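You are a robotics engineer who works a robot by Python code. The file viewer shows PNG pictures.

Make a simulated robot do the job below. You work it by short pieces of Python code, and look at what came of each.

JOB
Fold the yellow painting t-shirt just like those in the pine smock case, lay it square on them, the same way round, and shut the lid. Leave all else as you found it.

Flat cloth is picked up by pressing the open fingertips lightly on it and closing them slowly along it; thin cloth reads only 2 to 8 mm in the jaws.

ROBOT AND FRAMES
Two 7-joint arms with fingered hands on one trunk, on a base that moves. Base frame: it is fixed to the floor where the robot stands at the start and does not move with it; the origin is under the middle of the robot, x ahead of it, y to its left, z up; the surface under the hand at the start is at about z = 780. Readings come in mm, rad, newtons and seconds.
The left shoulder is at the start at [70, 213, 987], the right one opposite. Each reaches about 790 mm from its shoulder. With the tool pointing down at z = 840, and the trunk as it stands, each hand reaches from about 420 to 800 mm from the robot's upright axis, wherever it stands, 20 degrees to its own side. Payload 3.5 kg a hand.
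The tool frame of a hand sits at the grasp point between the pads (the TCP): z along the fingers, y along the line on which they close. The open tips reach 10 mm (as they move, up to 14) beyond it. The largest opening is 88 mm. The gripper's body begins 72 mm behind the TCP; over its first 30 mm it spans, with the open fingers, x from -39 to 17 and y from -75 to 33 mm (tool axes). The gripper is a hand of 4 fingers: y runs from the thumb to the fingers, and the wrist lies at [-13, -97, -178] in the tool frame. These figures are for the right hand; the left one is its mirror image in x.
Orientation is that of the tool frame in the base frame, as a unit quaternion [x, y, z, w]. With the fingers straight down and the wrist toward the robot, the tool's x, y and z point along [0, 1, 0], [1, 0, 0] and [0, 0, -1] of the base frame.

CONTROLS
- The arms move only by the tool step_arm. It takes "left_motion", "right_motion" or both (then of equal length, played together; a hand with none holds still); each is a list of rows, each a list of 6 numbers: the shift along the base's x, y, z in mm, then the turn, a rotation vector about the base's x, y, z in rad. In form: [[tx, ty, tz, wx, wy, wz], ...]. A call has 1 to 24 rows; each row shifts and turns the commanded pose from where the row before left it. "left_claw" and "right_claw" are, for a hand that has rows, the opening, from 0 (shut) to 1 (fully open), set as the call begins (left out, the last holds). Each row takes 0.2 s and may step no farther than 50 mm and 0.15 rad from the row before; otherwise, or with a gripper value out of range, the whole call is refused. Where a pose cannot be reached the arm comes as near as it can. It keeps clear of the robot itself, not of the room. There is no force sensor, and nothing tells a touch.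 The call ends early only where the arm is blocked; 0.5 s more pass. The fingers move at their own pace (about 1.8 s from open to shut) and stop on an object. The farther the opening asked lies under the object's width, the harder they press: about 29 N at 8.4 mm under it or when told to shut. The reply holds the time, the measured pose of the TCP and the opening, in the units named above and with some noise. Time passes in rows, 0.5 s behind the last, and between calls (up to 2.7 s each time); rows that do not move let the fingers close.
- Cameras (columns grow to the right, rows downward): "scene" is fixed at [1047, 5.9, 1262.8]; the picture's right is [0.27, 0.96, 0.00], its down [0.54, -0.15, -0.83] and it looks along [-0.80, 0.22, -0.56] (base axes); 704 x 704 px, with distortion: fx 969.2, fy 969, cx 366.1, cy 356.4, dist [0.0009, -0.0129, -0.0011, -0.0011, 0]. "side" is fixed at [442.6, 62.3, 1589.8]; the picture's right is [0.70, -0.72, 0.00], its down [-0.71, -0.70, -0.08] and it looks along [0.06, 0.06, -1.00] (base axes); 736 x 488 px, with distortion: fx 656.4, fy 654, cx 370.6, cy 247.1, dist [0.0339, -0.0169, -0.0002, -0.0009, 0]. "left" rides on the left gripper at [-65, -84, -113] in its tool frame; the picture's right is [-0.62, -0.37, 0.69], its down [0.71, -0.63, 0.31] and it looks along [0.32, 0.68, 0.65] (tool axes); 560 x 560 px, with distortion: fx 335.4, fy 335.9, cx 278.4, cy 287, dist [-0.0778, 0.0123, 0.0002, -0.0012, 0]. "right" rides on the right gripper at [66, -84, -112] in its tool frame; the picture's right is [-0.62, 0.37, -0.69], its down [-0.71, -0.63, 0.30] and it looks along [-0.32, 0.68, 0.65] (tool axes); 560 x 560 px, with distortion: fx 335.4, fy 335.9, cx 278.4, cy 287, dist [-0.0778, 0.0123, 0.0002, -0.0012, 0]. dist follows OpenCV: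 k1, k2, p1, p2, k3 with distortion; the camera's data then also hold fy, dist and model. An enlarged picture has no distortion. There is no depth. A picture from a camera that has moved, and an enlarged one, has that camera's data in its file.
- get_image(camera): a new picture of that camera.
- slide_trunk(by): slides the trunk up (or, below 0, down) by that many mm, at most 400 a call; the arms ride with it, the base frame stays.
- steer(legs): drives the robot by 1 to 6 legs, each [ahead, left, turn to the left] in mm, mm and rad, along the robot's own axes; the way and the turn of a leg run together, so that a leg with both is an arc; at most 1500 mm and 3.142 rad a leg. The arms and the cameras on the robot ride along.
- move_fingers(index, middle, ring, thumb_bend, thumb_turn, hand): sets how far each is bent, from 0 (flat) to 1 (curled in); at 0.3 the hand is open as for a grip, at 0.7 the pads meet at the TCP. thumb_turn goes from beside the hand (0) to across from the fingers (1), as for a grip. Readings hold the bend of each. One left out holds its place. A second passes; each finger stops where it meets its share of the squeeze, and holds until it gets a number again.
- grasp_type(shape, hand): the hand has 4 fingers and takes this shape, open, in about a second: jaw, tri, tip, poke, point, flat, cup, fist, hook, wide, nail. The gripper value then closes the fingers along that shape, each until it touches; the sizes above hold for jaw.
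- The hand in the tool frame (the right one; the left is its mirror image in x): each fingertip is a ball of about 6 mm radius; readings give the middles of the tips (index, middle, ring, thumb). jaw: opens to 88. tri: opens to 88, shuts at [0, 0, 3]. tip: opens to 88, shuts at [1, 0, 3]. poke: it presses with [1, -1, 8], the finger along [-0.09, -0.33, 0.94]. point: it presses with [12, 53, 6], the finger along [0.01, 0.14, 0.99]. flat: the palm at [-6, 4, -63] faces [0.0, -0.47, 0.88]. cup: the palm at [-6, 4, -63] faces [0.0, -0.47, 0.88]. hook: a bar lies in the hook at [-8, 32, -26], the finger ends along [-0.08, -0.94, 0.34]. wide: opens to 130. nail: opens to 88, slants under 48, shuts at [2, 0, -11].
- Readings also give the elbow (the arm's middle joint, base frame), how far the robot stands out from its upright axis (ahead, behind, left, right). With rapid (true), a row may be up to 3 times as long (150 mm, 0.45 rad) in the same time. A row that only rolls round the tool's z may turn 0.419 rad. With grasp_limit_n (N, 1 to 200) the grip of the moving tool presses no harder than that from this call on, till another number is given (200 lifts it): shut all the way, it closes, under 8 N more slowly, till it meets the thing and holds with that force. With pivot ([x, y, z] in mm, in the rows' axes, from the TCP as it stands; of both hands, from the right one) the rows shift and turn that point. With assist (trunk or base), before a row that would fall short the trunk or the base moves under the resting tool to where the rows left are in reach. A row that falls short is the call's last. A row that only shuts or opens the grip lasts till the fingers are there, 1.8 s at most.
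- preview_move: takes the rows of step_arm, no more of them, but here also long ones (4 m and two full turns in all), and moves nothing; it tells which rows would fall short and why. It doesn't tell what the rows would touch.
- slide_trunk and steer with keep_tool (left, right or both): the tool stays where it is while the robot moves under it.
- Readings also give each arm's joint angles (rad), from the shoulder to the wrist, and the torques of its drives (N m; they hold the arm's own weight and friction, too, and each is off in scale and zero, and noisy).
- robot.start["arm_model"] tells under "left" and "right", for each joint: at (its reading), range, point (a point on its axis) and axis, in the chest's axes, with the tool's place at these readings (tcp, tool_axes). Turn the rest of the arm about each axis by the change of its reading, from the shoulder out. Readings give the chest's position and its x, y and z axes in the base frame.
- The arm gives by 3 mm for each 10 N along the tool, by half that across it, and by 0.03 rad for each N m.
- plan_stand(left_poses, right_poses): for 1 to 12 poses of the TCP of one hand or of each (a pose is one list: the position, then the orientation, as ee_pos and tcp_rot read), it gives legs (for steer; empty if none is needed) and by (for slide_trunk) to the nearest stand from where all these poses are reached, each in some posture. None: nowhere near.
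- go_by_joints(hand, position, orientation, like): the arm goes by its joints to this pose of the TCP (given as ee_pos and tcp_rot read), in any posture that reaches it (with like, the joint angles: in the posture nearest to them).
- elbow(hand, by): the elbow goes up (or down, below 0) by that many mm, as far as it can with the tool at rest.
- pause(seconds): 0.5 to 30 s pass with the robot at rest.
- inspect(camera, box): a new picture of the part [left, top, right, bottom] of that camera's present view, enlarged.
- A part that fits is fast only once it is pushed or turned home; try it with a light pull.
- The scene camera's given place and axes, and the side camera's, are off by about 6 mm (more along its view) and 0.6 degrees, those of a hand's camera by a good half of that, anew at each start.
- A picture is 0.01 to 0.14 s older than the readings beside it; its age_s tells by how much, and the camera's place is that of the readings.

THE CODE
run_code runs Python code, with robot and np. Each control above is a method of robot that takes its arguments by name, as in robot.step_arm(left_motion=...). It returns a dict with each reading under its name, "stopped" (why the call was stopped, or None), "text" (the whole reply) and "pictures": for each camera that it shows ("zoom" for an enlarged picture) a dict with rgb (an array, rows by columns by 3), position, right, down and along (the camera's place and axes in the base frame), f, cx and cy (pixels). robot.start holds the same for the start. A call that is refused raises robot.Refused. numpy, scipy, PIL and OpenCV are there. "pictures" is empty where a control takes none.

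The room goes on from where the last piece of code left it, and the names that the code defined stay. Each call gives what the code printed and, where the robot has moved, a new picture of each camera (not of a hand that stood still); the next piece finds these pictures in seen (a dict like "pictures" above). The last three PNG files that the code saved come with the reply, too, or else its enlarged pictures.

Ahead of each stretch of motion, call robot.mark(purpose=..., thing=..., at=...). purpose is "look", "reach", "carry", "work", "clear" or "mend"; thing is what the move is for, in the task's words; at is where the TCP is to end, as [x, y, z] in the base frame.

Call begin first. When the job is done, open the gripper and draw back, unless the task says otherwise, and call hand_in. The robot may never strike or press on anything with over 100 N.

Request:
begin()

```text
The code runs in /workdir/runs/start0.
time_s: 0.0
left_ee_pos: [413.3, 311.2, 972.0]
left_tcp_rot: [0.707, 0.707, 0.0, 0.0]
left_opening: 87.5
left_shape: jaw
left_bend: [0.3, 0.3, 0.3, 0.3, 0.97]
left_fingertips: [[-5.2, 48.7, 2.4], [8.9, 50.0, 2.7], [23.4, 50.3, -0.2], [-0.3, -50.0, 0.8]]
left_joint angles: [2.964, -0.316, -0.874, 2.197, -0.838, -0.349, -0.187]
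left_joint torques: [4.94, -0.47, -2.34, -4.6, -0.2, 0.33, 0.03]
left_elbow: [137.1, 142.4, 1265.3]
right_ee_pos: [555.6, -85.5, 1003.6]
right_tcp_rot: [0.707, 0.707, 0.0, -0.001]
right_opening: 87.5
right_shape: jaw
right_bend: [0.3, 0.3, 0.3, 0.3, 0.97]
right_fingertips: [[4.9, 49.3, 2.4], [-9.5, 49.9, 3.1], [-23.2, 49.6, -0.5], [-0.4, -50.2, 1.0]]
right_joint angles: [2.843, -0.103, 0.314, 1.616, 0.232, -0.578, 0.14]
right_joint torques: [10.09, 2.78, 0.12, -6.17, 0.09, 0.42, 0.02]
right_elbow: [180.6, -176.8, 1259.7]
trunk travel left (down, up): [-550.0, 290.0]
robot x, y, heading: [0.5, -0.6, 0.001]
stands out: [619.0, 265.0, 365.0, 271.0]
chest position: [2.7, -0.6, 986.0]
chest axes: [[1.0, 0.0, -0.0024], [0.0, 1.0, -0.0005], [0.0024, 0.0005, 1.0]]
at 0 s; pictures: scene, right, left, side
```

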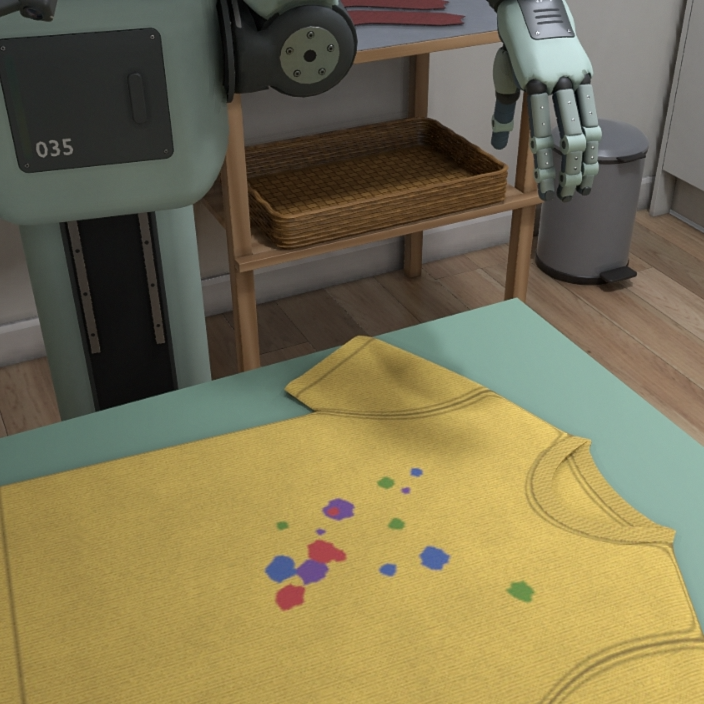

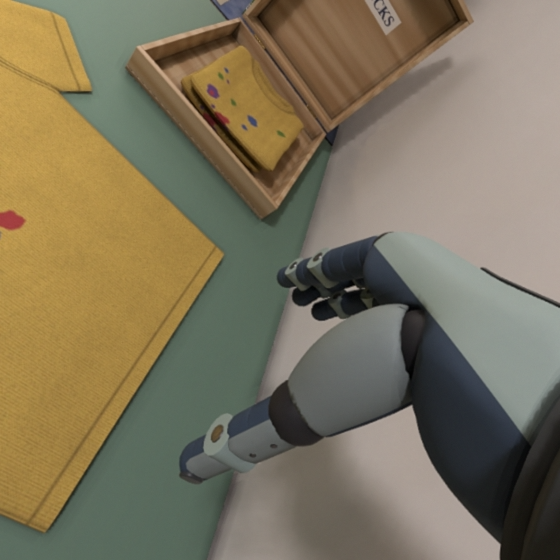

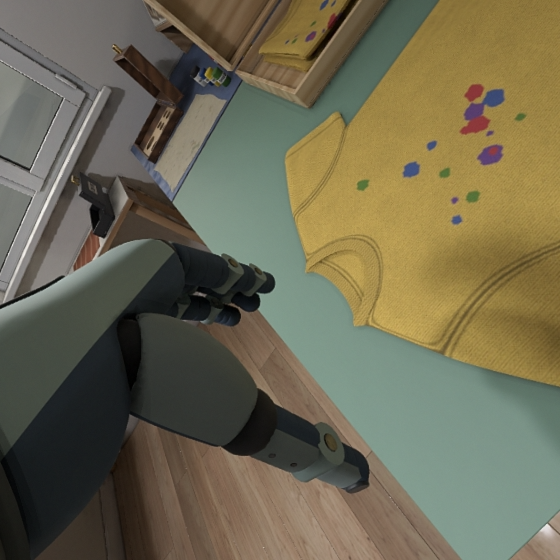

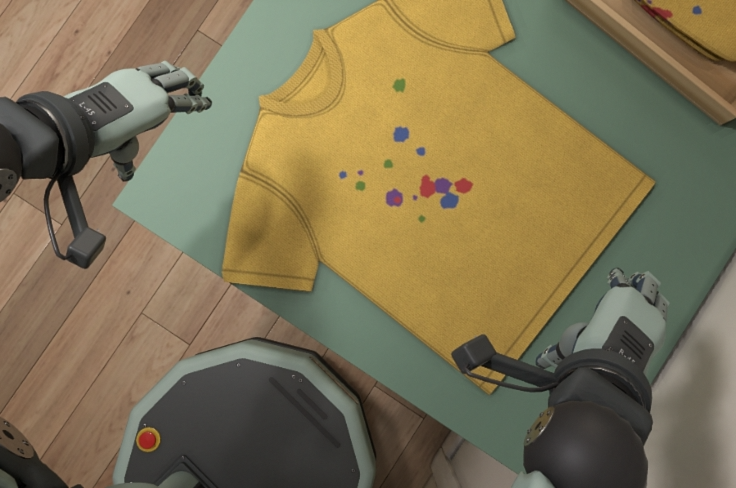

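```python
import os, json
from PIL import Image
print(robot.start.keys())
for k,v in robot.start['pictures'].items():
    print(k,{a:(b if a!='rgb' else b.shape) for a,b in v.items()})
print(robot.start['arm_model'])
print(os.listdir('.'))
r1=robot.inspect(camera='right',box=[120,0,360,240])
r2=robot.inspect(camera='left',box=[200,0,400,140])
r3=robot.inspect(camera='side',box=[560,0,736,140])
print(r1['text'])
```

```text
dict_keys(['stopped', 'text', 'time_s', 'left_ee_pos', 'left_tcp_rot', 'left_opening', 'left_shape', 'left_bend', 'left_fingertips', 'left_joint angles', 'left_joint torques', 'left_elbow', 'right_ee_pos', 'right_tcp_rot', 'right_opening', 'right_shape', 'right_bend', 'right_fingertips', 'right_joint angles', 'right_joint torques', 'right_elbow', 'trunk travel left (down, up)', 'robot x, y, heading', 'stands out', 'chest position', 'chest axes', 'pictures', 'arm_model'])
scene {'position': array([1047. ,    5.9, 1262.8]), 'right': array([0.2674, 0.9636, 0.    ]), 'down': array([ 0.5365, -0.1489, -0.8306]), 'along': array([-0.8004,  0.2221, -0.5568]), 'f': 969.2, 'cx': 366.1, 'cy': 356.4, 'fy': 969.0, 'dist': array([ 0.0009, -0.0129, -0.0011, -0.0011,  0.    ]), 'model': 'radial', 'age_s': 0.088, 'rgb': (704, 704, 3)}
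right {'position': array([ 472.1,  -18.5, 1117.3]), 'right': array([ 0.3684, -0.6195,  0.6932]), 'down': array([-0.6303, -0.7145, -0.3035]), 'along': array([ 0.6833, -0.3251, -0.6537]), 'f': 335.4, 'cx': 278.4, 'cy': 287.0, 'fy': 335.9, 'dist': array([-0.0778,  0.0123,  0.0002, -0.0012,  0.    ]), 'model': 'radial', 'age_s': 0.088, 'rgb': (560, 560, 3)}
left {'position': array([ 328.4,  247.6, 1084.4]), 'right': array([-0.3684, -0.6215, -0.6914]), 'down': array([-0.6316,  0.7131, -0.3045]), 'along': array([ 0.6822,  0.3244, -0.6553]), 'f': 335.4, 'cx': 278.4, 'cy': 287.0, 'fy': 335.9, 'dist': array([-0.0778,  0.0123,  0.0002, -0.0012,  0.    ]), 'model': 'radial', 'age_s': 0.083, 'rgb': (560, 560, 3)}
side {'position': array([ 442.6,   62.3, 1589.8]), 'right': array([ 0.698 , -0.7161,  0.    ]), 'down': array([-0.7137, -0.6957, -0.0811]), 'along': array([ 0.0581,  0.0566, -0.9967]), 'f': 656.4, 'cx': 370.6, 'cy': 247.1, 'fy': 654.0, 'dist': array([ 0.0339, -0.0169, -0.0002, -0.0009,  0.    ]), 'model': 'radial', 'age_s': 0.097, 'rgb': (488, 736, 3)}
{'left': {'at': [2.96409, -0.31625, -0.87424, 2.19685, -0.83828, -0.34872, -0.18745], 'range': [[-1.15192, 2.96706], [-0.40143, 2.56563], [-2.56563, 2.56563], [0.03491, 2.51327], [-1.46608, 1.46608], [-2.00713, 2.00713], [-3.00197, 3.00197]], 'point': [[67.6, 144.9, 0.4], [67.6, 212.4, 0.4], [82.3, 184.9, 83.3], [136.0, 141.6, 280.1], [250.7, 318.0, 204.8], [311.1, 322.6, 165.4], [344.4, 322.7, 121.6]], 'axis': [[0.0, -1.0, -0.0005], [-0.9847, -0.0001, 0.1742], [-0.1655, 0.3114, -0.9358], [-0.7206, 0.6096, 0.3303], [0.5287, 0.1749, 0.8306], [0.1485, -0.9825, 0.1123], [-0.6048, -0.0003, 0.7964]], 'slides': [False, False, False, False, False, False, False], 'tcp': [408.6, 310.1, -12.1], 'tool_axes': [[0.0, 1.0, 0.0004], [1.0, 0.0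, 0.0037], [0.0037, 0.0004, -1.0]]}, 'right': {'at': [2.84366, -0.10315, 0.31329, 1.61635, 0.23178, -0.5777, 0.1398], 'range': [[-1.15192, 2.96706], [-0.40143, 2.56563], [-2.56563, 2.56563], [0.03491, 2.51327], [-1.46608, 1.46608], [-2.00713, 2.00713], [-3.00197, 3.00197]], 'point': [[67.6, -145.9, 0.3], [67.6, -213.3, 0.2], [93.3, -204.3, 84.5], [179.2, -174.2, 272.1], [385.2, -104.0, 221.6], [453.0, -98.5, 197.0], [486.3, -98.5, 153.2]], 'axis': [[0.0, -1.0, -0.0005], [0.9567, 0.0001, -0.2912], [0.2897, 0.1025, 0.9516], [-0.3234, 0.9463, -0.0035], [-0.3304, -0.1164, -0.9366], [0.111, -0.9903, 0.0839], [0.6048, 0.0003, -0.7964]], 'slides': [False, False, False, False, False, False, False], 'tcp': [550.5, -85.8, 19.5], 'tool_axes': [[0.0, 1.0, 0.0004], [1.0, 0.0, 0.0037], [0.0037, 0.0004, -1.0]]}}
['now.json', '.link', '.new', '.mark', '.shown', 'printed.txt', 'pics']
2.14 times; it has an f, cx and cy of its own
at 0 s; pictures: 002_zoom.png, 003_zoom.png, 004_zoom.png
```

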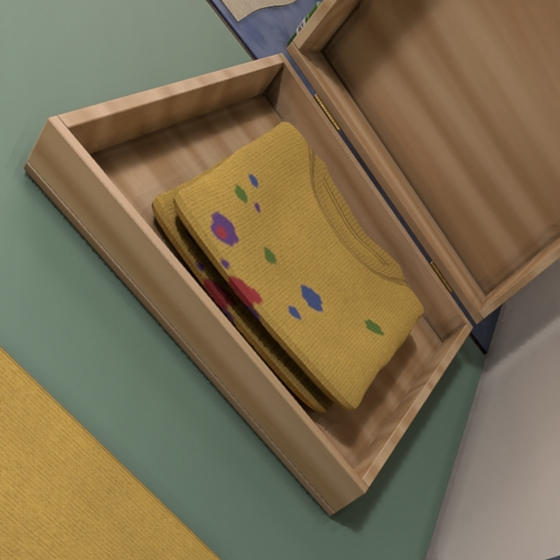

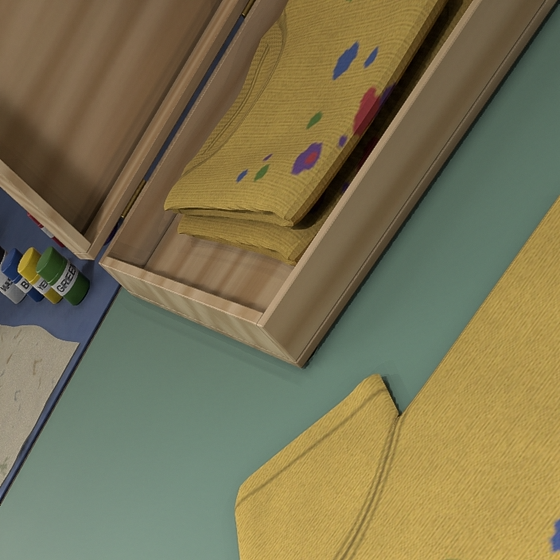

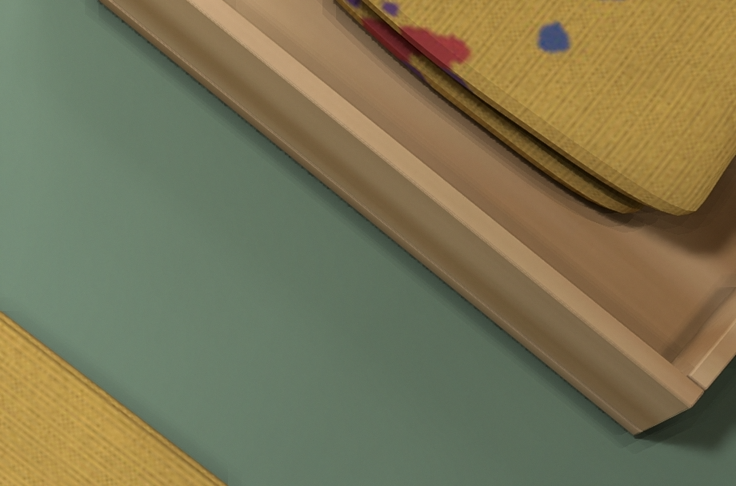

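```python
import cv2
from scipy.spatial.transform import Rotation as Rot
def K_of(c):
    return np.array([[c['f'],0,c['cx']],[0,c.get('fy',c['f']),c['cy']],[0,0,1.]])
def D_of(c):
    d=c.get('dist',None)
    return np.zeros(5) if d is None else np.array(d,float)
def R_of(c):
    return np.array([c['right'],c['down'],c['along']],float)
def proj(c,P):
    P=np.atleast_2d(np.array(P,float))
    Q=(P-np.array(c['position']))@R_of(c).T
    x=Q[:,0]/Q[:,2]; y=Q[:,1]/Q[:,2]
    k1,k2,p1,p2,k3=D_of(c)
    r2=x*x+y*y
    rad=1+k1*r2+k2*r2*r2+k3*r2**3
    xd=x*rad+2*p1*x*y+p2*(r2+2*x*x)
    yd=y*rad+p1*(r2+2*y*y)+2*p2*x*y
    K=K_of(c)
    out=np.stack([K[0,0]*xd+K[0,2],K[1,1]*yd+K[1,2]],1)
    out[(Q[:,2]<=0)|(r2>2.2)]=-1e4
    return out
def ray(c,uv):
    p=cv2.undistortPointsIter(np.array([[uv]],float),K_of(c),D_of(c),None,None,(cv2.TERM_CRITERIA_COUNT|cv2.TERM_CRITERIA_EPS,50,1e-9))[0,0]
    d=R_of(c).T@np.array([p[0],p[1],1.])
    return np.array(c['position'],float),d/np.linalg.norm(d)
def onz(c,uv,z=780):
    o,d=ray(c,uv); return o+d*(z-o[2])/d[2]
def tri(obs):
    A=np.zeros((3,3));b=np.zeros(3);rs=[]
    for c,uv in obs:
        o,d=ray(c,uv);M=np.eye(3)-np.outer(d,d);A+=M;b+=M@o;rs.append((o,M))
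    p=np.linalg.solve(A,b)
    return p,[round(float(np.linalg.norm(M@(p-o))),1) for o,M in rs]
def ortho(c,z=780,xr=(200,1100),yr=(-400,500),s=1.0,grid=True,step=50):
    # up = +x, right = -y
    xs=np.arange(xr[1],xr[0],-1/s); ys=np.arange(yr[1],yr[0],-1/s)
    X,Y=np.meshgrid(xs,ys,indexing='ij')
    P=np.stack([X.ravel(),Y.ravel(),np.full(X.size,z)],1)
    uv=proj(c,P).reshape(X.shape+(2,)).astype(np.float32)
    im=cv2.remap(np.ascontiguousarray(c['rgb']),uv[...,0],uv[...,1],cv2.INTER_CUBIC)
    if grid:
        ov=im.copy()
        for x in range(int(np.ceil(xr[0]/step)*step),xr[1],step):
            r=int(round((xr[1]-x)*s)); cv2.line(ov,(0,r),(im.shape[1],r),(255,255,255),1)
        for y in range(int(np.ceil(yr[0]/step)*step),yr[1],step):
            q=int(round((yr[1]-y)*s)); cv2.line(ov,(q,0),(q,im.shape[0]),(255,255,255),1)
        im=cv2.addWeighted(im,0.75,ov,0.25,0)
        for x in range(int(np.ceil(xr[0]/step)*step),xr[1],step):
            r=int(round((xr[1]-x)*s)); cv2.putText(im,str(x),(2,r-2),0,0.4,(255,255,255),1)
        for y in range(int(np.ceil(yr[0]/step)*step),yr[1],step):
            q=int(round((yr[1]-y)*s)); cv2.putText(im,str(y),(q+2,12),0,0.4,(255,255,255),1)
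    return im
def save(im,n): Image.fromarray(im).save(n)
S0=robot.start['pictures']
save(ortho(S0['side']),'o_side.png'); save(ortho(S0['right'],xr=(300,1200)),'o_right.png'); save(ortho(S0['left'],xr=(300,1200)),'o_left.png')
```

```text
at 0 s; pictures: o_side.png, o_right.png, o_left.png
```

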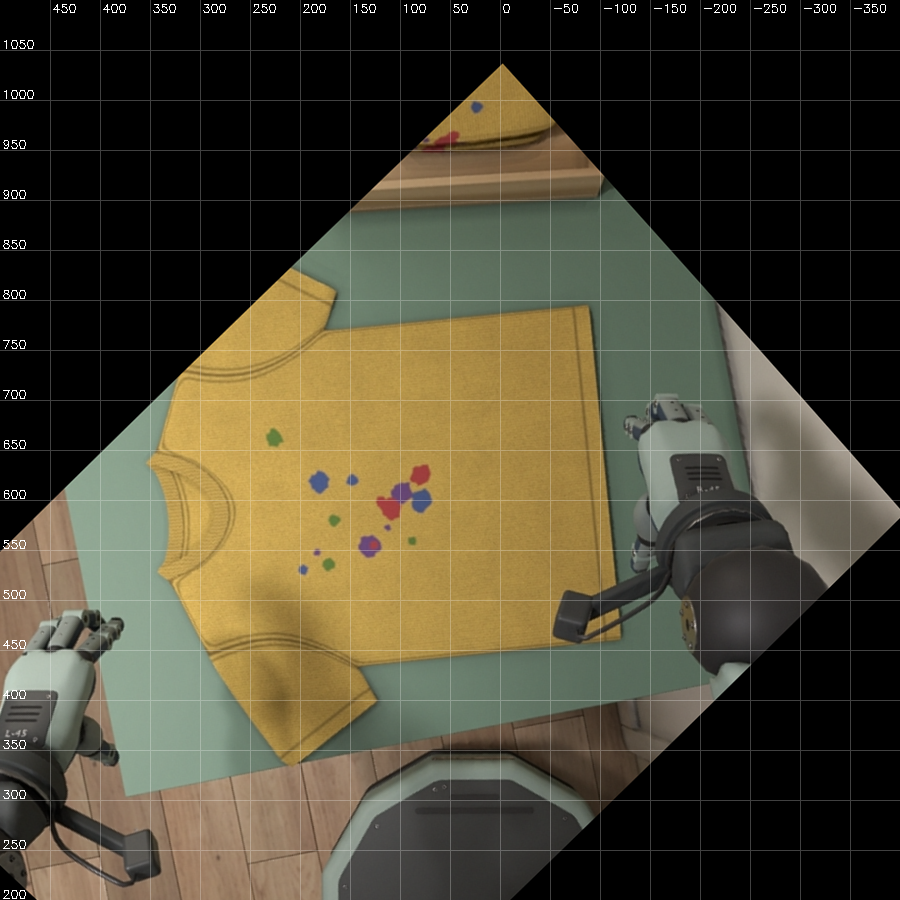

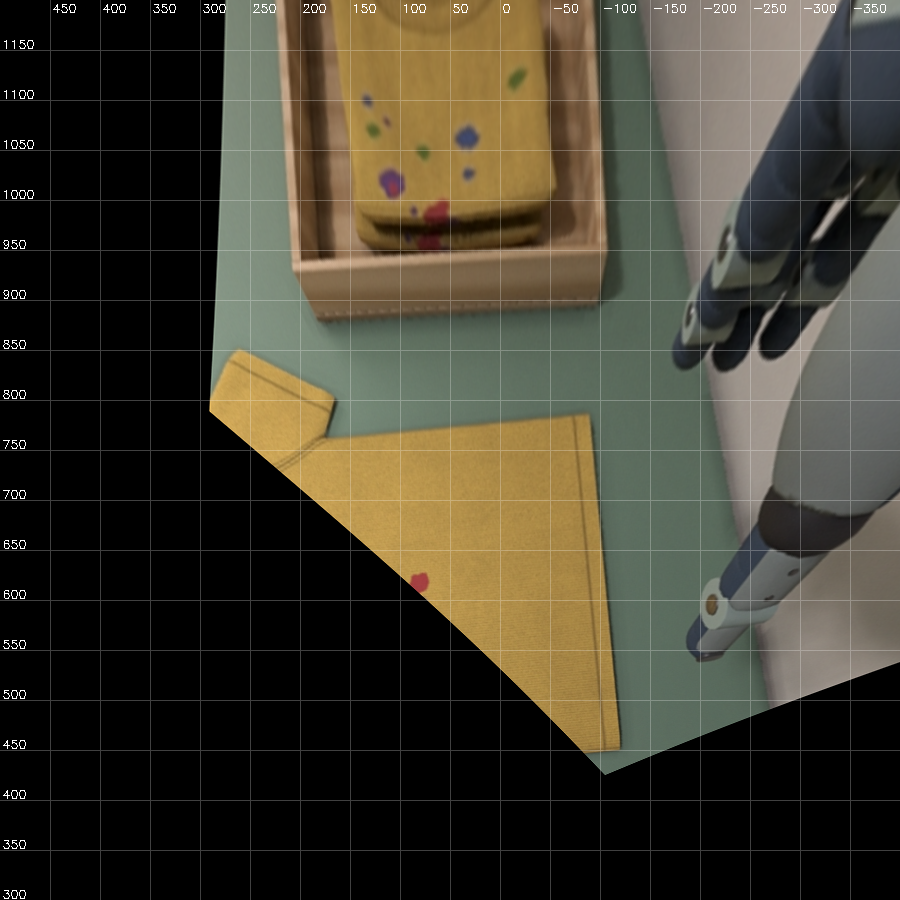

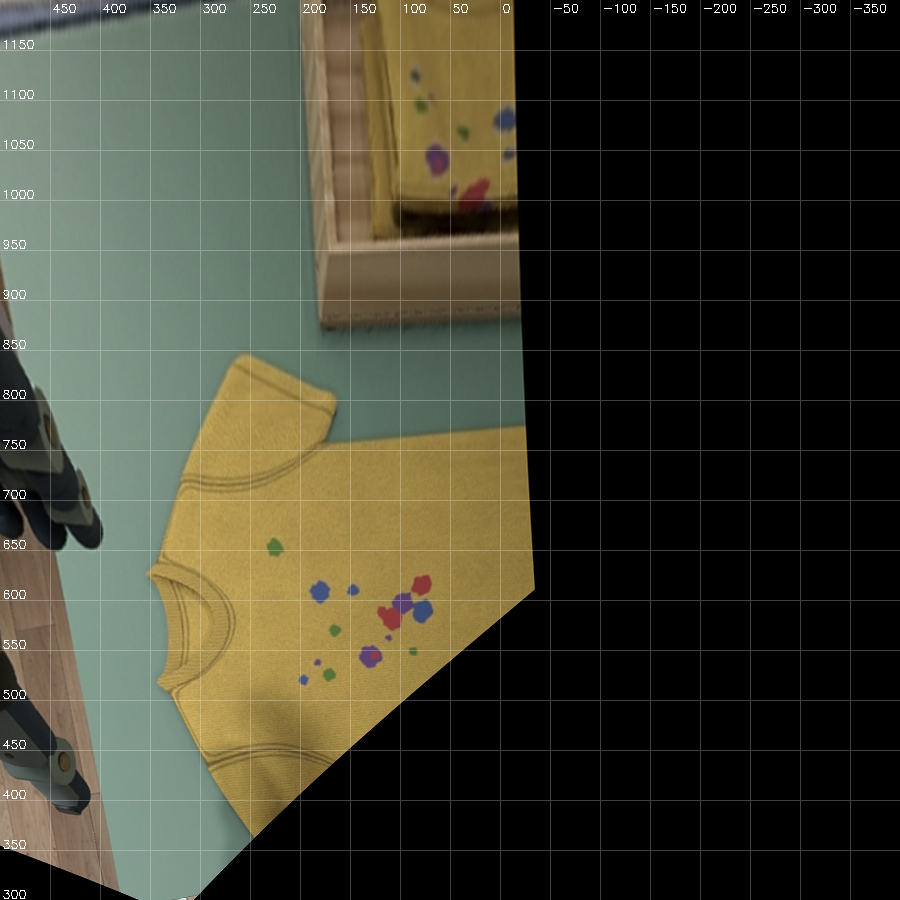

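```python
z1=robot.inspect(camera='right',box=[175,35,315,175])['pictures']['zoom']
z2=robot.inspect(camera='left',box=[250,0,340,90])['pictures']['zoom']
z3=robot.inspect(camera='right',box=[220,100,310,190])['pictures']['zoom']
def up(im,k): return cv2.resize(im,None,fx=k,fy=k,interpolation=cv2.INTER_CUBIC)
def gam(im,g=0.7): return (255*(im/255.)**g).astype(np.uint8)
save(up(gam(z1['rgb']),1.8),'a.png');save(up(gam(z2['rgb']),1.8),'b.png');save(up(gam(z3['rgb']),1.8),'c.png')
print({k:v for k,v in z1.items() if k!='rgb'})
```

```text
{'position': array([ 472.1,  -18.5, 1117.3]), 'right': array([ 0.3684, -0.6195,  0.6932]), 'down': array([-0.6303, -0.7145, -0.3035]), 'along': array([ 0.6833, -0.3251, -0.6537]), 'f': 1236.5, 'cx': 408.8, 'cy': 976.1, 'age_s': 0.088}
at 0 s; pictures: a.png, b.png, c.png
```

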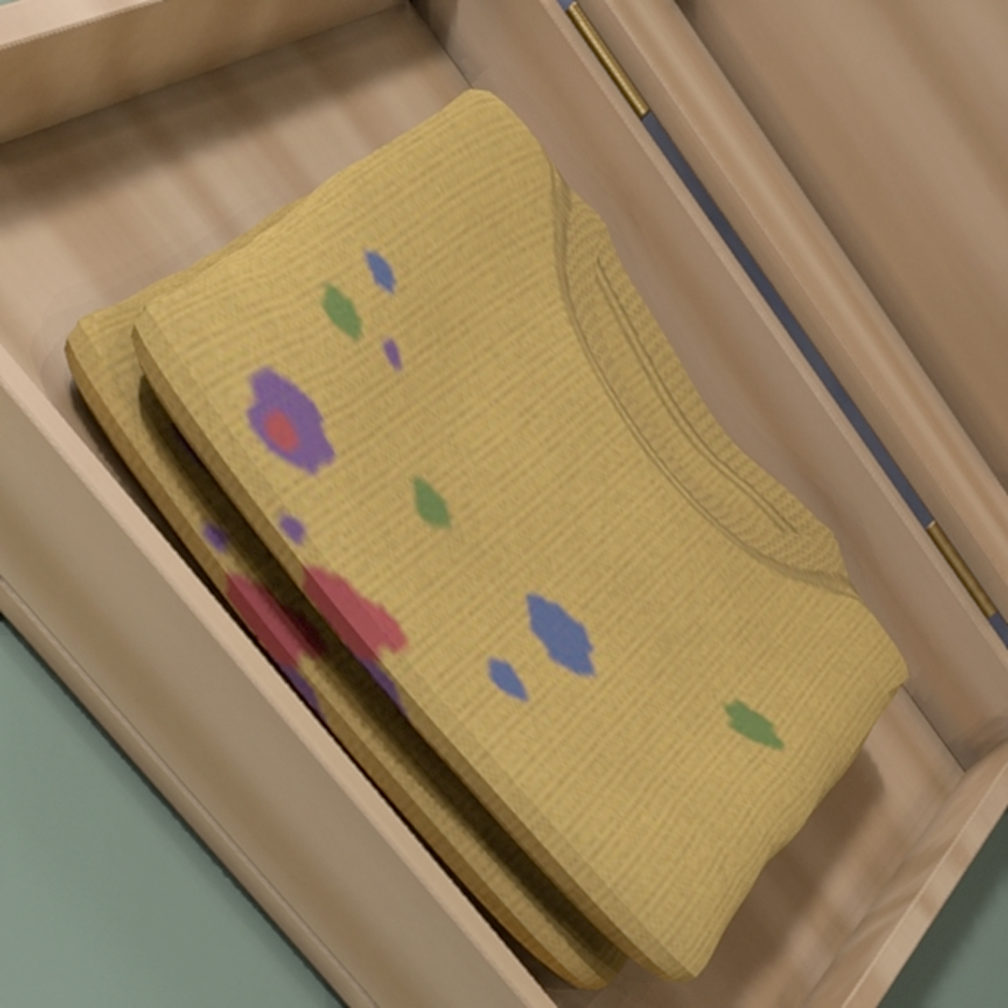

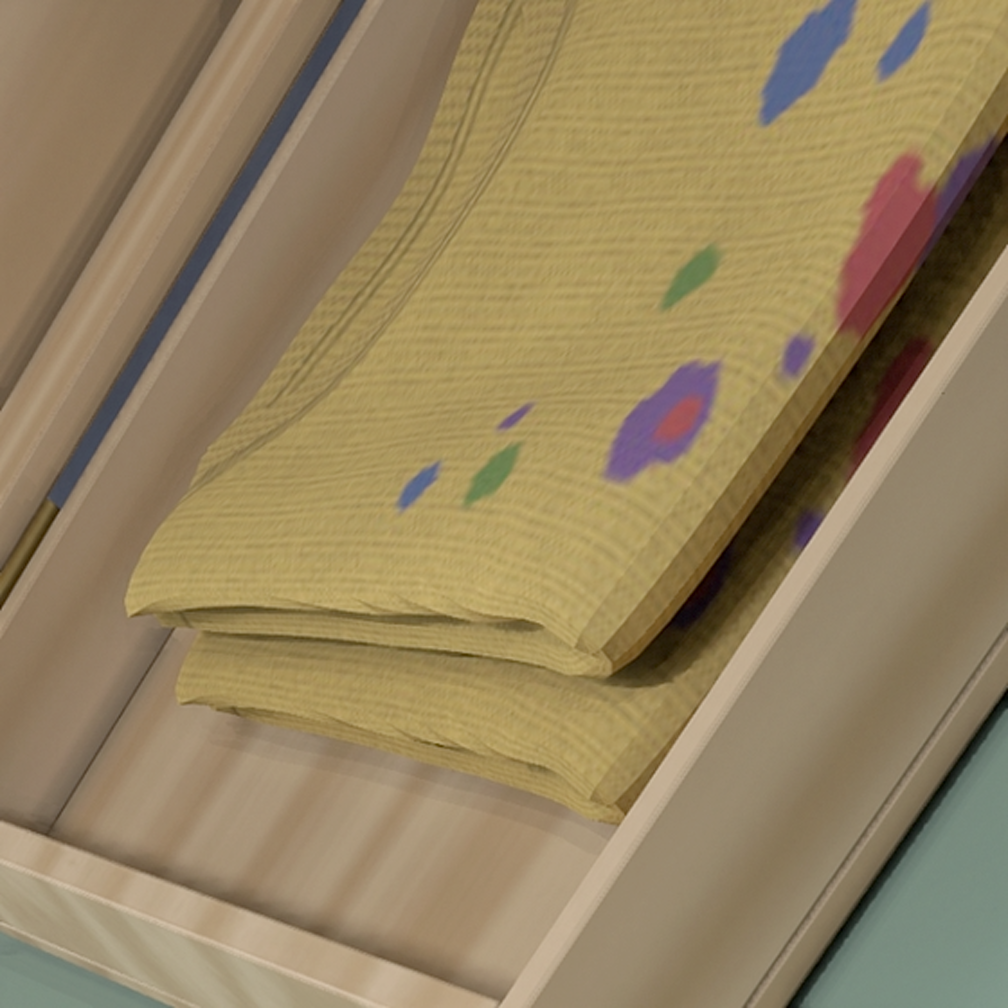

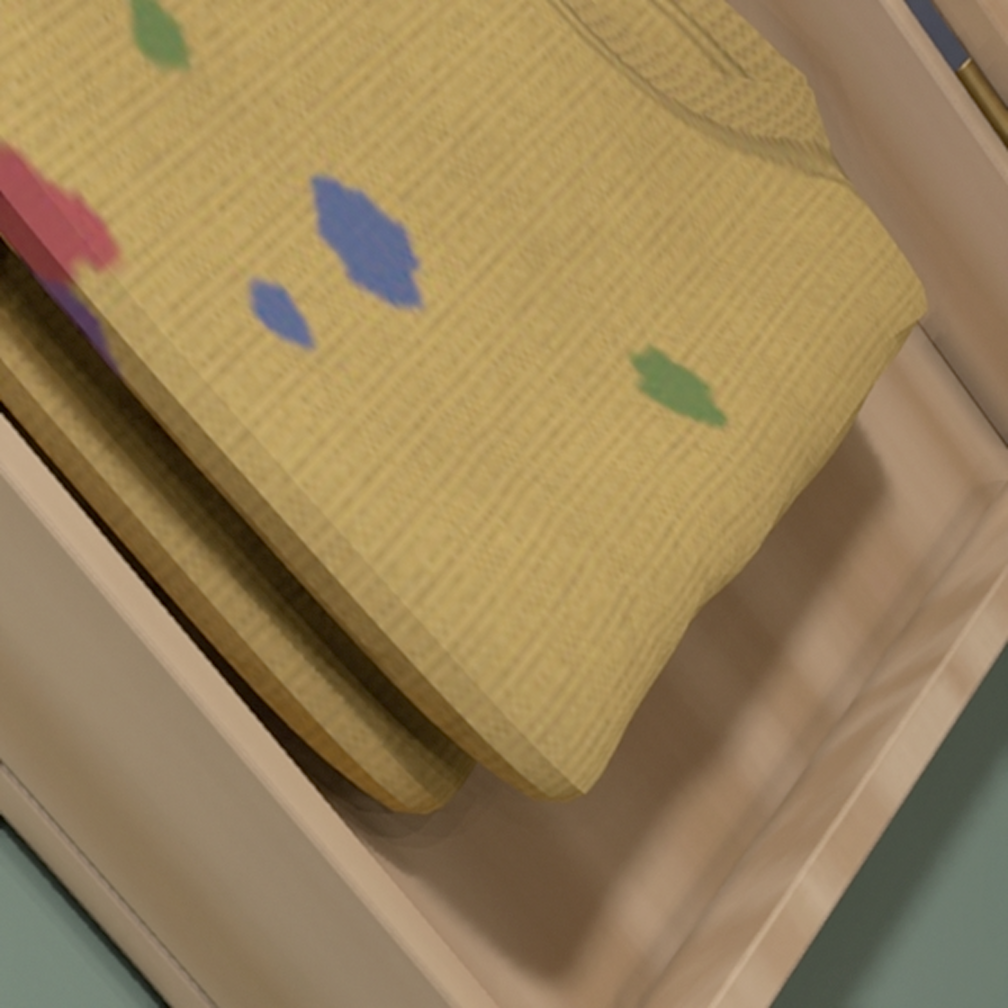

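```python
def zp(uv,k=1.8): return ((uv[0]+0.5)/k-0.5,(uv[1]+0.5)/k-0.5)
pairs={'blue_s':((380,271),(419,486)),'green_t':((342,311),(492,475)),'purp_s':((393,354),(516,417)),'purp_red':((281,431),(678,419)),
'green_m':((431,503),(690,277)),'purp_t':((292,528),(797,355)),'blueB':((561,635),(808,57)),'blue2':((508,679),(904,42)),
'corner_farL':((478,91),(128,610)),'corner_nearL':((138,325),(600,660)),'low_nearL':((72,340),(620,810))}
for k,(a,b) in pairs.items():
    print(k,*tri([(z1,zp(a)),(z2,zp(b))]))
zr=r1['pictures']['zoom'];zl=r2['pictures']['zoom'];zs=r3['pictures']['zoom']
print('rim nearL',*tri([(zr,(52,117)),(zl,(262,327))]))
print('base nearL',*tri([(zr,(25,168)),(zl,(304,367))]))
print('rim farL',*tri([(zr,(283,55)),(zl,(100,262))]))
print('rim nearR',*tri([(zr,(365,495)),(zs,(693,405))]))
print('base nearR',*tri([(zr,(333,514)),(zs,(638,435))]))
for z in (820,825,830): print(z,onz(zr,(365,495),z),onz(zr,(472,325),z),onz(zr,(52,117),z),onz(zr,(283,55),z))
# table spots
L=S0['left'];Sd=S0['side'];Sc=S0['scene']
for n,(a,b,c) in {'green':((362.5,185),(399,85.5),(521,591)),'blueB':((411,169.5),(401,134),(434,558)),'blue_s':((457,219.5),(343,174.5),(416,472)),'green_t':((473,197),(360,185.5),(386,483)),'green_low':((520,117),(422,218),(282,525)),'blue2':((432,145.5),(421,151),(388,569.5))}.items():
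    print(n,*tri([(L,a),(Sd,b),(Sc,c)]),onz(L,a,782).round(1),onz(Sd,b,782).round(1),onz(Sc,c,782).round(1))
```

```text
blue_s [1008.0082061   109.71748614  826.10265346] [2.8, 2.8]
green_t [983.57611332 104.83085129 825.96211657] [2.8, 2.8]
purp_s [994.71941238  93.66122274 823.68069958] [2.8, 2.8]
purp_red [937.43655891  88.54614592 823.79866665] [2.4, 2.4]
green_m [976.62595893  63.8225564  819.27574605] [2.7, 2.7]
purp_t [926.05730252  72.45681478 818.56141167] [2.5, 2.5]
blueB [991.52751591  25.5456273  817.45968081] [2.9, 2.9]
blue2 [958.16715386  23.98447398 819.09552945] [2.6, 2.6]
corner_farL [1116.01556605  143.99350979  820.63572635] [3.1, 3.1]
corner_nearL [932.69203097 121.13419418 814.15590748] [2.8, 2.8]
low_nearL [940.75370292 132.26924267 792.71024228] [3.3, 3.3]
rim nearL [880.88467813 180.97798381 814.97671476] [3.1, 3.1]
base nearL [877.59622999 179.88447364 778.08894822] [3.2, 3.2]
rim farL [1201.10674928  199.08070465  814.16273954] [3.8, 3.8]
rim nearR [ 911.56834943 -100.9201033   805.17813239] [1.3, 1.3]
base nearR [908.26521347 -99.76083194 773.3577983 ] [0.5, 0.5]
820 [890.87758594 -98.24535433 820.        ] [1215.57546479  -76.73731667  820.        ] [878.92526362 180.33805191 820.        ] [1196.50730987  198.30273378  820.        ]
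825 [883.83457239 -96.90419465 825.        ] [1203.07167291  -75.75787979  825.        ] [872.08326457 176.9939878  825.        ] [1184.32420678  194.65653914  825.        ]
830 [876.79155883 -95.56303498 830.        ] [1190.56788104  -74.77844292  830.        ] [865.24126552 173.64992369 830.        ] [1172.14110369  191.01034449  830.        ]
green [654.29993005 223.69168014 783.19300729] [4.7, 6.4, 4.7] [649.5 225.9 782. ] [661.2 225.4 782. ] [649.  221.7 782. ]
blueB [611.38491486 178.5310359  783.15755837] [4.9, 6.6, 4.8] [606.2 180.8 782. ] [618.3 180.4 782. ] [605.6 176.3 782. ]
blue_s [523.70346516 194.4443361  783.23735347] [5.3, 7.2, 5.0] [518.7 196.8 782. ] [530.9 196.3 782. ] [517.3 192.1 782. ]
green_t [528.82712223 169.48142546 782.51225138] [5.2, 7.0, 5.0] [523.4 172.  782. ] [535.7 171.5 782. ] [523.3 166.6 782. ]
green_low [552.99535723  85.86308867 782.99411962] [5.5, 7.2, 5.1] [547.2  88.6 782. ] [560.1  87.9 782. ] [546.4  83.1 782. ]
blue2 [613.00729768 145.54239321 782.63993535] [5.2, 7.0, 4.9] [606.8 148.  782. ] [620.1 147.4 782. ] [607.4 143.2 782. ]
at 0 s; pictures: none, as the robot has not moved
```

```python
import time
a=ortho(z1,z=820,xr=(880,1220),yr=(-120,220),s=2.5,step=20)
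save(gam(a),'a.png')
q=robot.inspect(camera='side',box=[380,300,736,488])['pictures']['zoom']
save(up(gam(q['rgb']),1.5),'b.png')
q2=robot.inspect(camera='left',box=[0,0,300,300])['pictures']['zoom']
save(up(gam(q2['rgb']),1.7),'c.png')
```

```text
at 0 s; pictures: a.png, b.png, c.png
```

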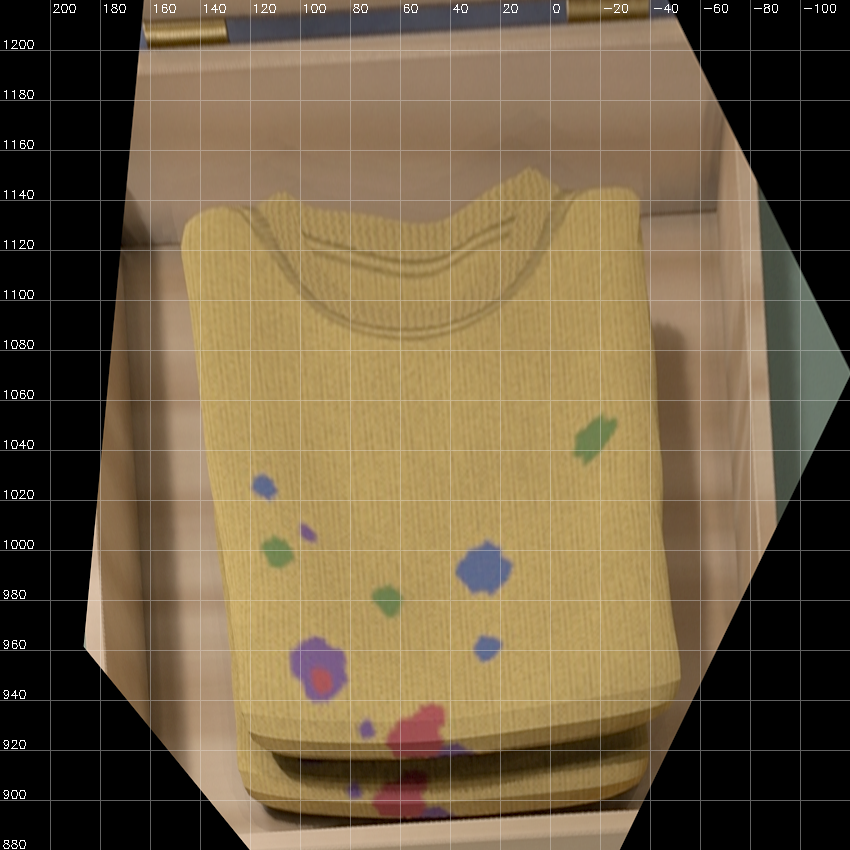

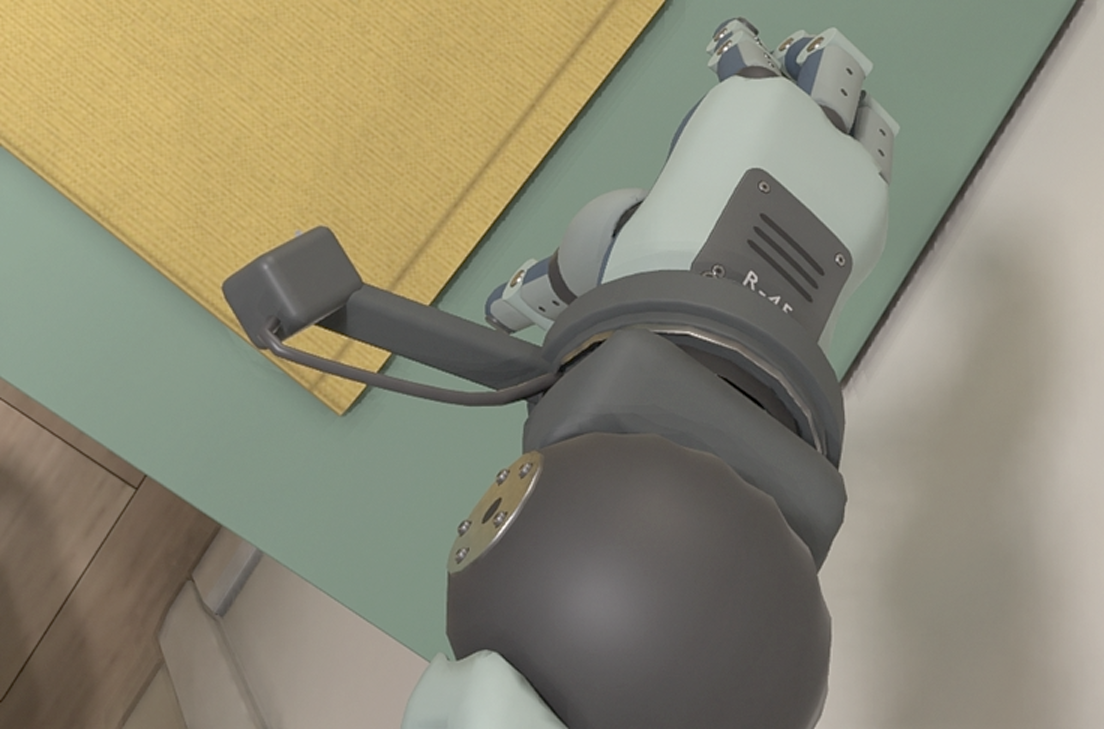

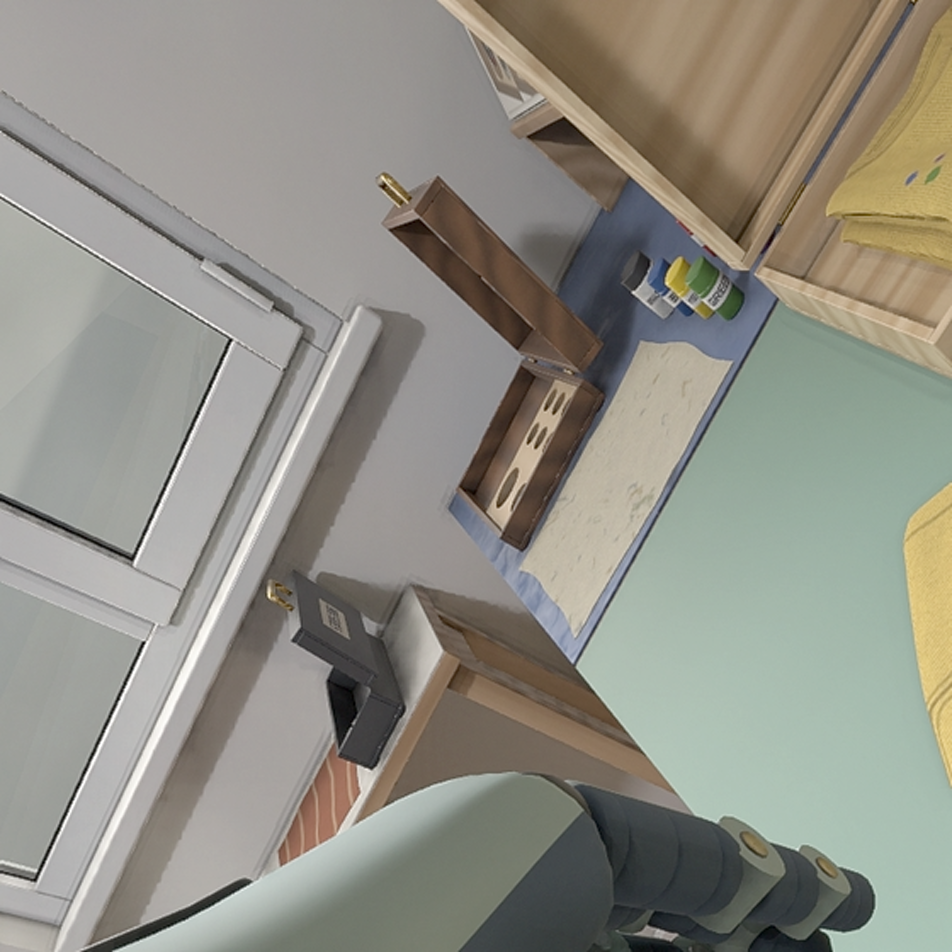

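```python
a=ortho(S0['left'],z=0,xr=(-200,2400),yr=(0,2400),s=0.38,step=200); save(gam(a),'a.png')
a=ortho(S0['left'],z=780,xr=(100,2200),yr=(-200,1900),s=0.45,step=100); save(gam(a),'b.png')
a=ortho(S0['scene'],z=0,xr=(-1400,800),yr=(-400,2000),s=0.4,step=200); b=ortho(S0['side'],z=0,xr=(-1400,1400),yr=(-800,1600),s=0.4,step=200)
save(np.vstack([gam(b[:700]),gam(a[300:])]),'c.png')
```

```text
at 0 s; pictures: a.png, b.png, c.png
```

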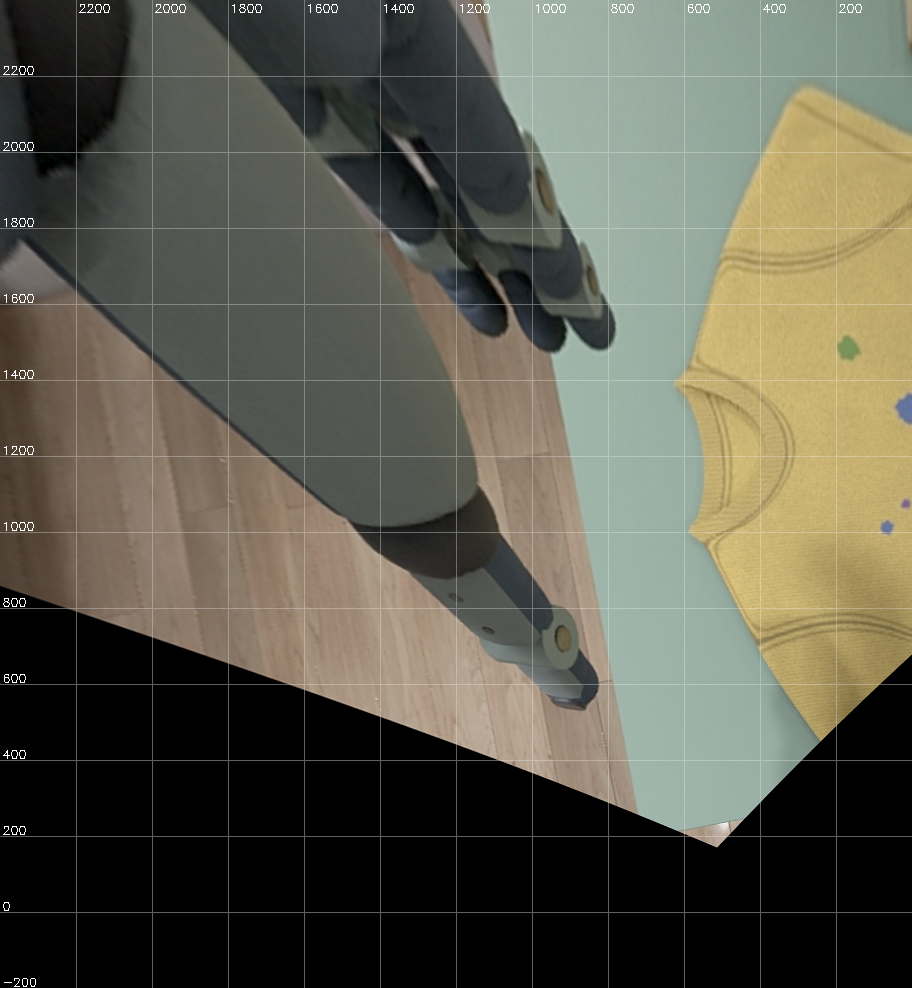

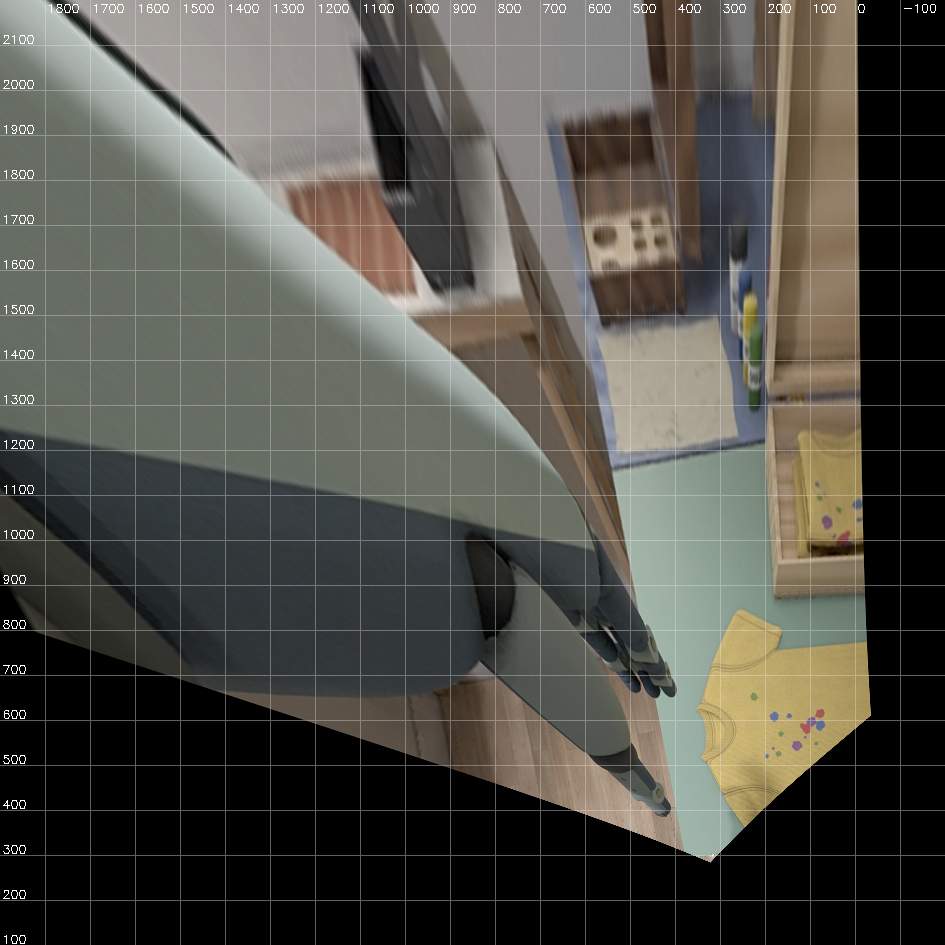

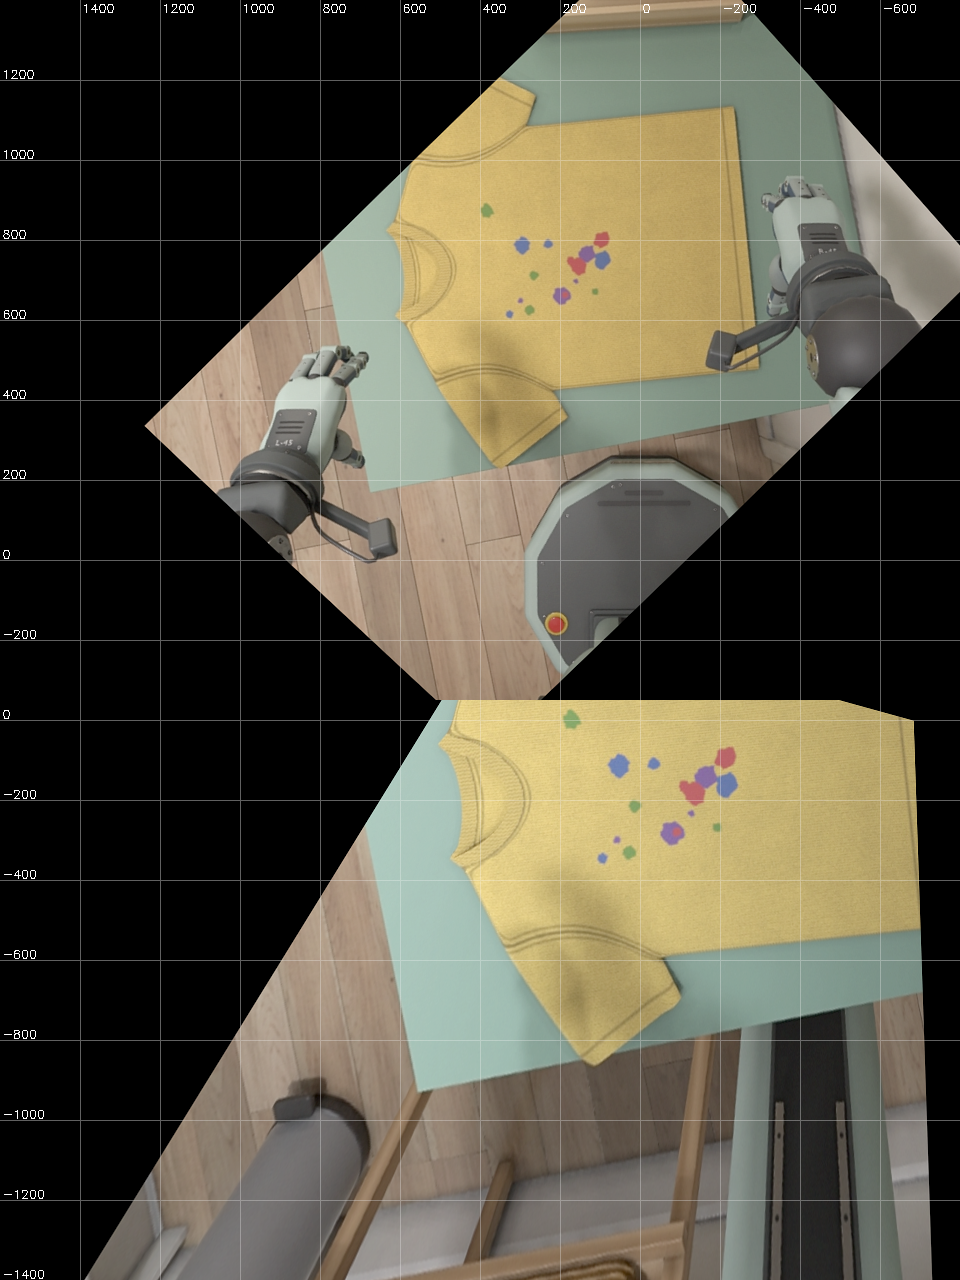

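```python
def tips_base(r,h):
    R=Rot.from_quat(r[h+'_tcp_rot']).as_matrix(); return np.array(r[h+'_ee_pos'])+np.array(r[h+'_fingertips'])@R.T
def overlay(c,pts,k=1,rad=None,col=(255,0,0)):
    im=up(gam(c['rgb']),k).copy()
    for P in pts:
        uv=proj(c,P)[0]; d=(np.array(P)-c['position'])@np.array(c['along'])
        rr=int(round(6*c['f']/d*k)) if rad is None else rad
        if uv[0]>-1000: cv2.circle(im,(int(round((uv[0]+.5)*k-.5)),int(round((uv[1]+.5)*k-.5))),max(rr,2),col,1)
    return im
TL=tips_base(robot.start,'left');TR=tips_base(robot.start,'right')
za=robot.inspect(camera='side',box=[100,50,230,190])['pictures']['zoom']
zb=robot.inspect(camera='side',box=[530,250,680,390])['pictures']['zoom']
zc=robot.inspect(camera='scene',box=[470,80,620,220])['pictures']['zoom']
def fit(im,h=500): return cv2.resize(im,(int(im.shape[1]*h/im.shape[0]),h),interpolation=cv2.INTER_AREA)
save(np.hstack([fit(overlay(za,TL)),fit(overlay(zb,TR)),fit(overlay(zc,TL))]),'a.png')
save(np.hstack([overlay(S0['left'],TL,1.5),overlay(S0['right'],TR,1.5)]),'b.png')
AM=robot.start['arm_model']
def fk(h,q,full=False):
    m=AM[h];R=np.eye(3);t=np.zeros(3);pts=[];axs=[]
    for i in range(7):
        a=np.array(m['axis'][i]);a=a/np.linalg.norm(a);p=np.array(m['point'][i])
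        pts.append(R@p+t);axs.append(R@a)
        Ri=Rot.from_rotvec(a*(q[i]-m['at'][i])).as_matrix()
        t=R@(p-Ri@p)+t;R=R@Ri
    T=Rot.from_matrix(np.array(m['tool_axes']).T).as_matrix()
    P=R@np.array(m['tcp'])+t
    return (P,R@T,np.array(pts),np.array(axs)) if full else (P,R@T)
def ik(h,P,Rm,q0,iters=80,margin=0.03):
    rg=np.array(AM[h]['range']);lo=rg[:,0]+margin;hi=rg[:,1]-margin;q=np.clip(np.array(q0,float),lo,hi)
    for it in range(iters):
        p,R,pts,axs=fk(h,q,True)
        e=np.r_[(P-p)/200,Rot.from_matrix(Rm@R.T).as_rotvec()]
        if np.linalg.norm(e)<1e-3:break
        J=np.vstack([np.cross(axs,p-pts).T/200,axs.T])
        free=np.ones(7,bool)
        for _ in range(3):
            Jf=J*free;dq=Jf.T@np.linalg.solve(Jf@Jf.T+0.003*np.eye(6),e)
            bad=((q<=lo+1e-6)&(dq<0))|((q>=hi-1e-6)&(dq>0))
            if not (bad&free).any():break
            free&=~bad
        dq*=min(1,0.3/(np.abs(dq).max()+1e-9));q=np.clip(q+dq,lo,hi)
    return q,np.linalg.norm(e[:3])*200,np.linalg.norm(e[3:])
R0=np.array([[0,1,0],[1,0,0],[0,0,-1.]])
def ori(yaw=0,pitch=0,roll=0):
    # yaw about base z; pitch: fingers tip forward (toward tool +y); roll about closing axis (deg)
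    return Rot.from_euler('z',yaw,degrees=True).as_matrix()@Rot.from_euler('y',-pitch,degrees=True).as_matrix()@Rot.from_euler('x',roll,degrees=True).as_matrix()@R0
for h in ('left','right'):
    p,R,pts,axs=fk(h,robot.start[h+'_joint angles'],True);print(h,p,np.linalg.norm(pts[3]-pts[1]),np.linalg.norm(pts[5]-pts[3]))
```

```text
left [408.52702691 310.06161253 -12.25896016] 296.51861603602873 276.73772341380027
right [550.47538253 -85.52358561  19.29880164] 296.5012249474409 293.82872252378576
at 0 s; pictures: b.png
```

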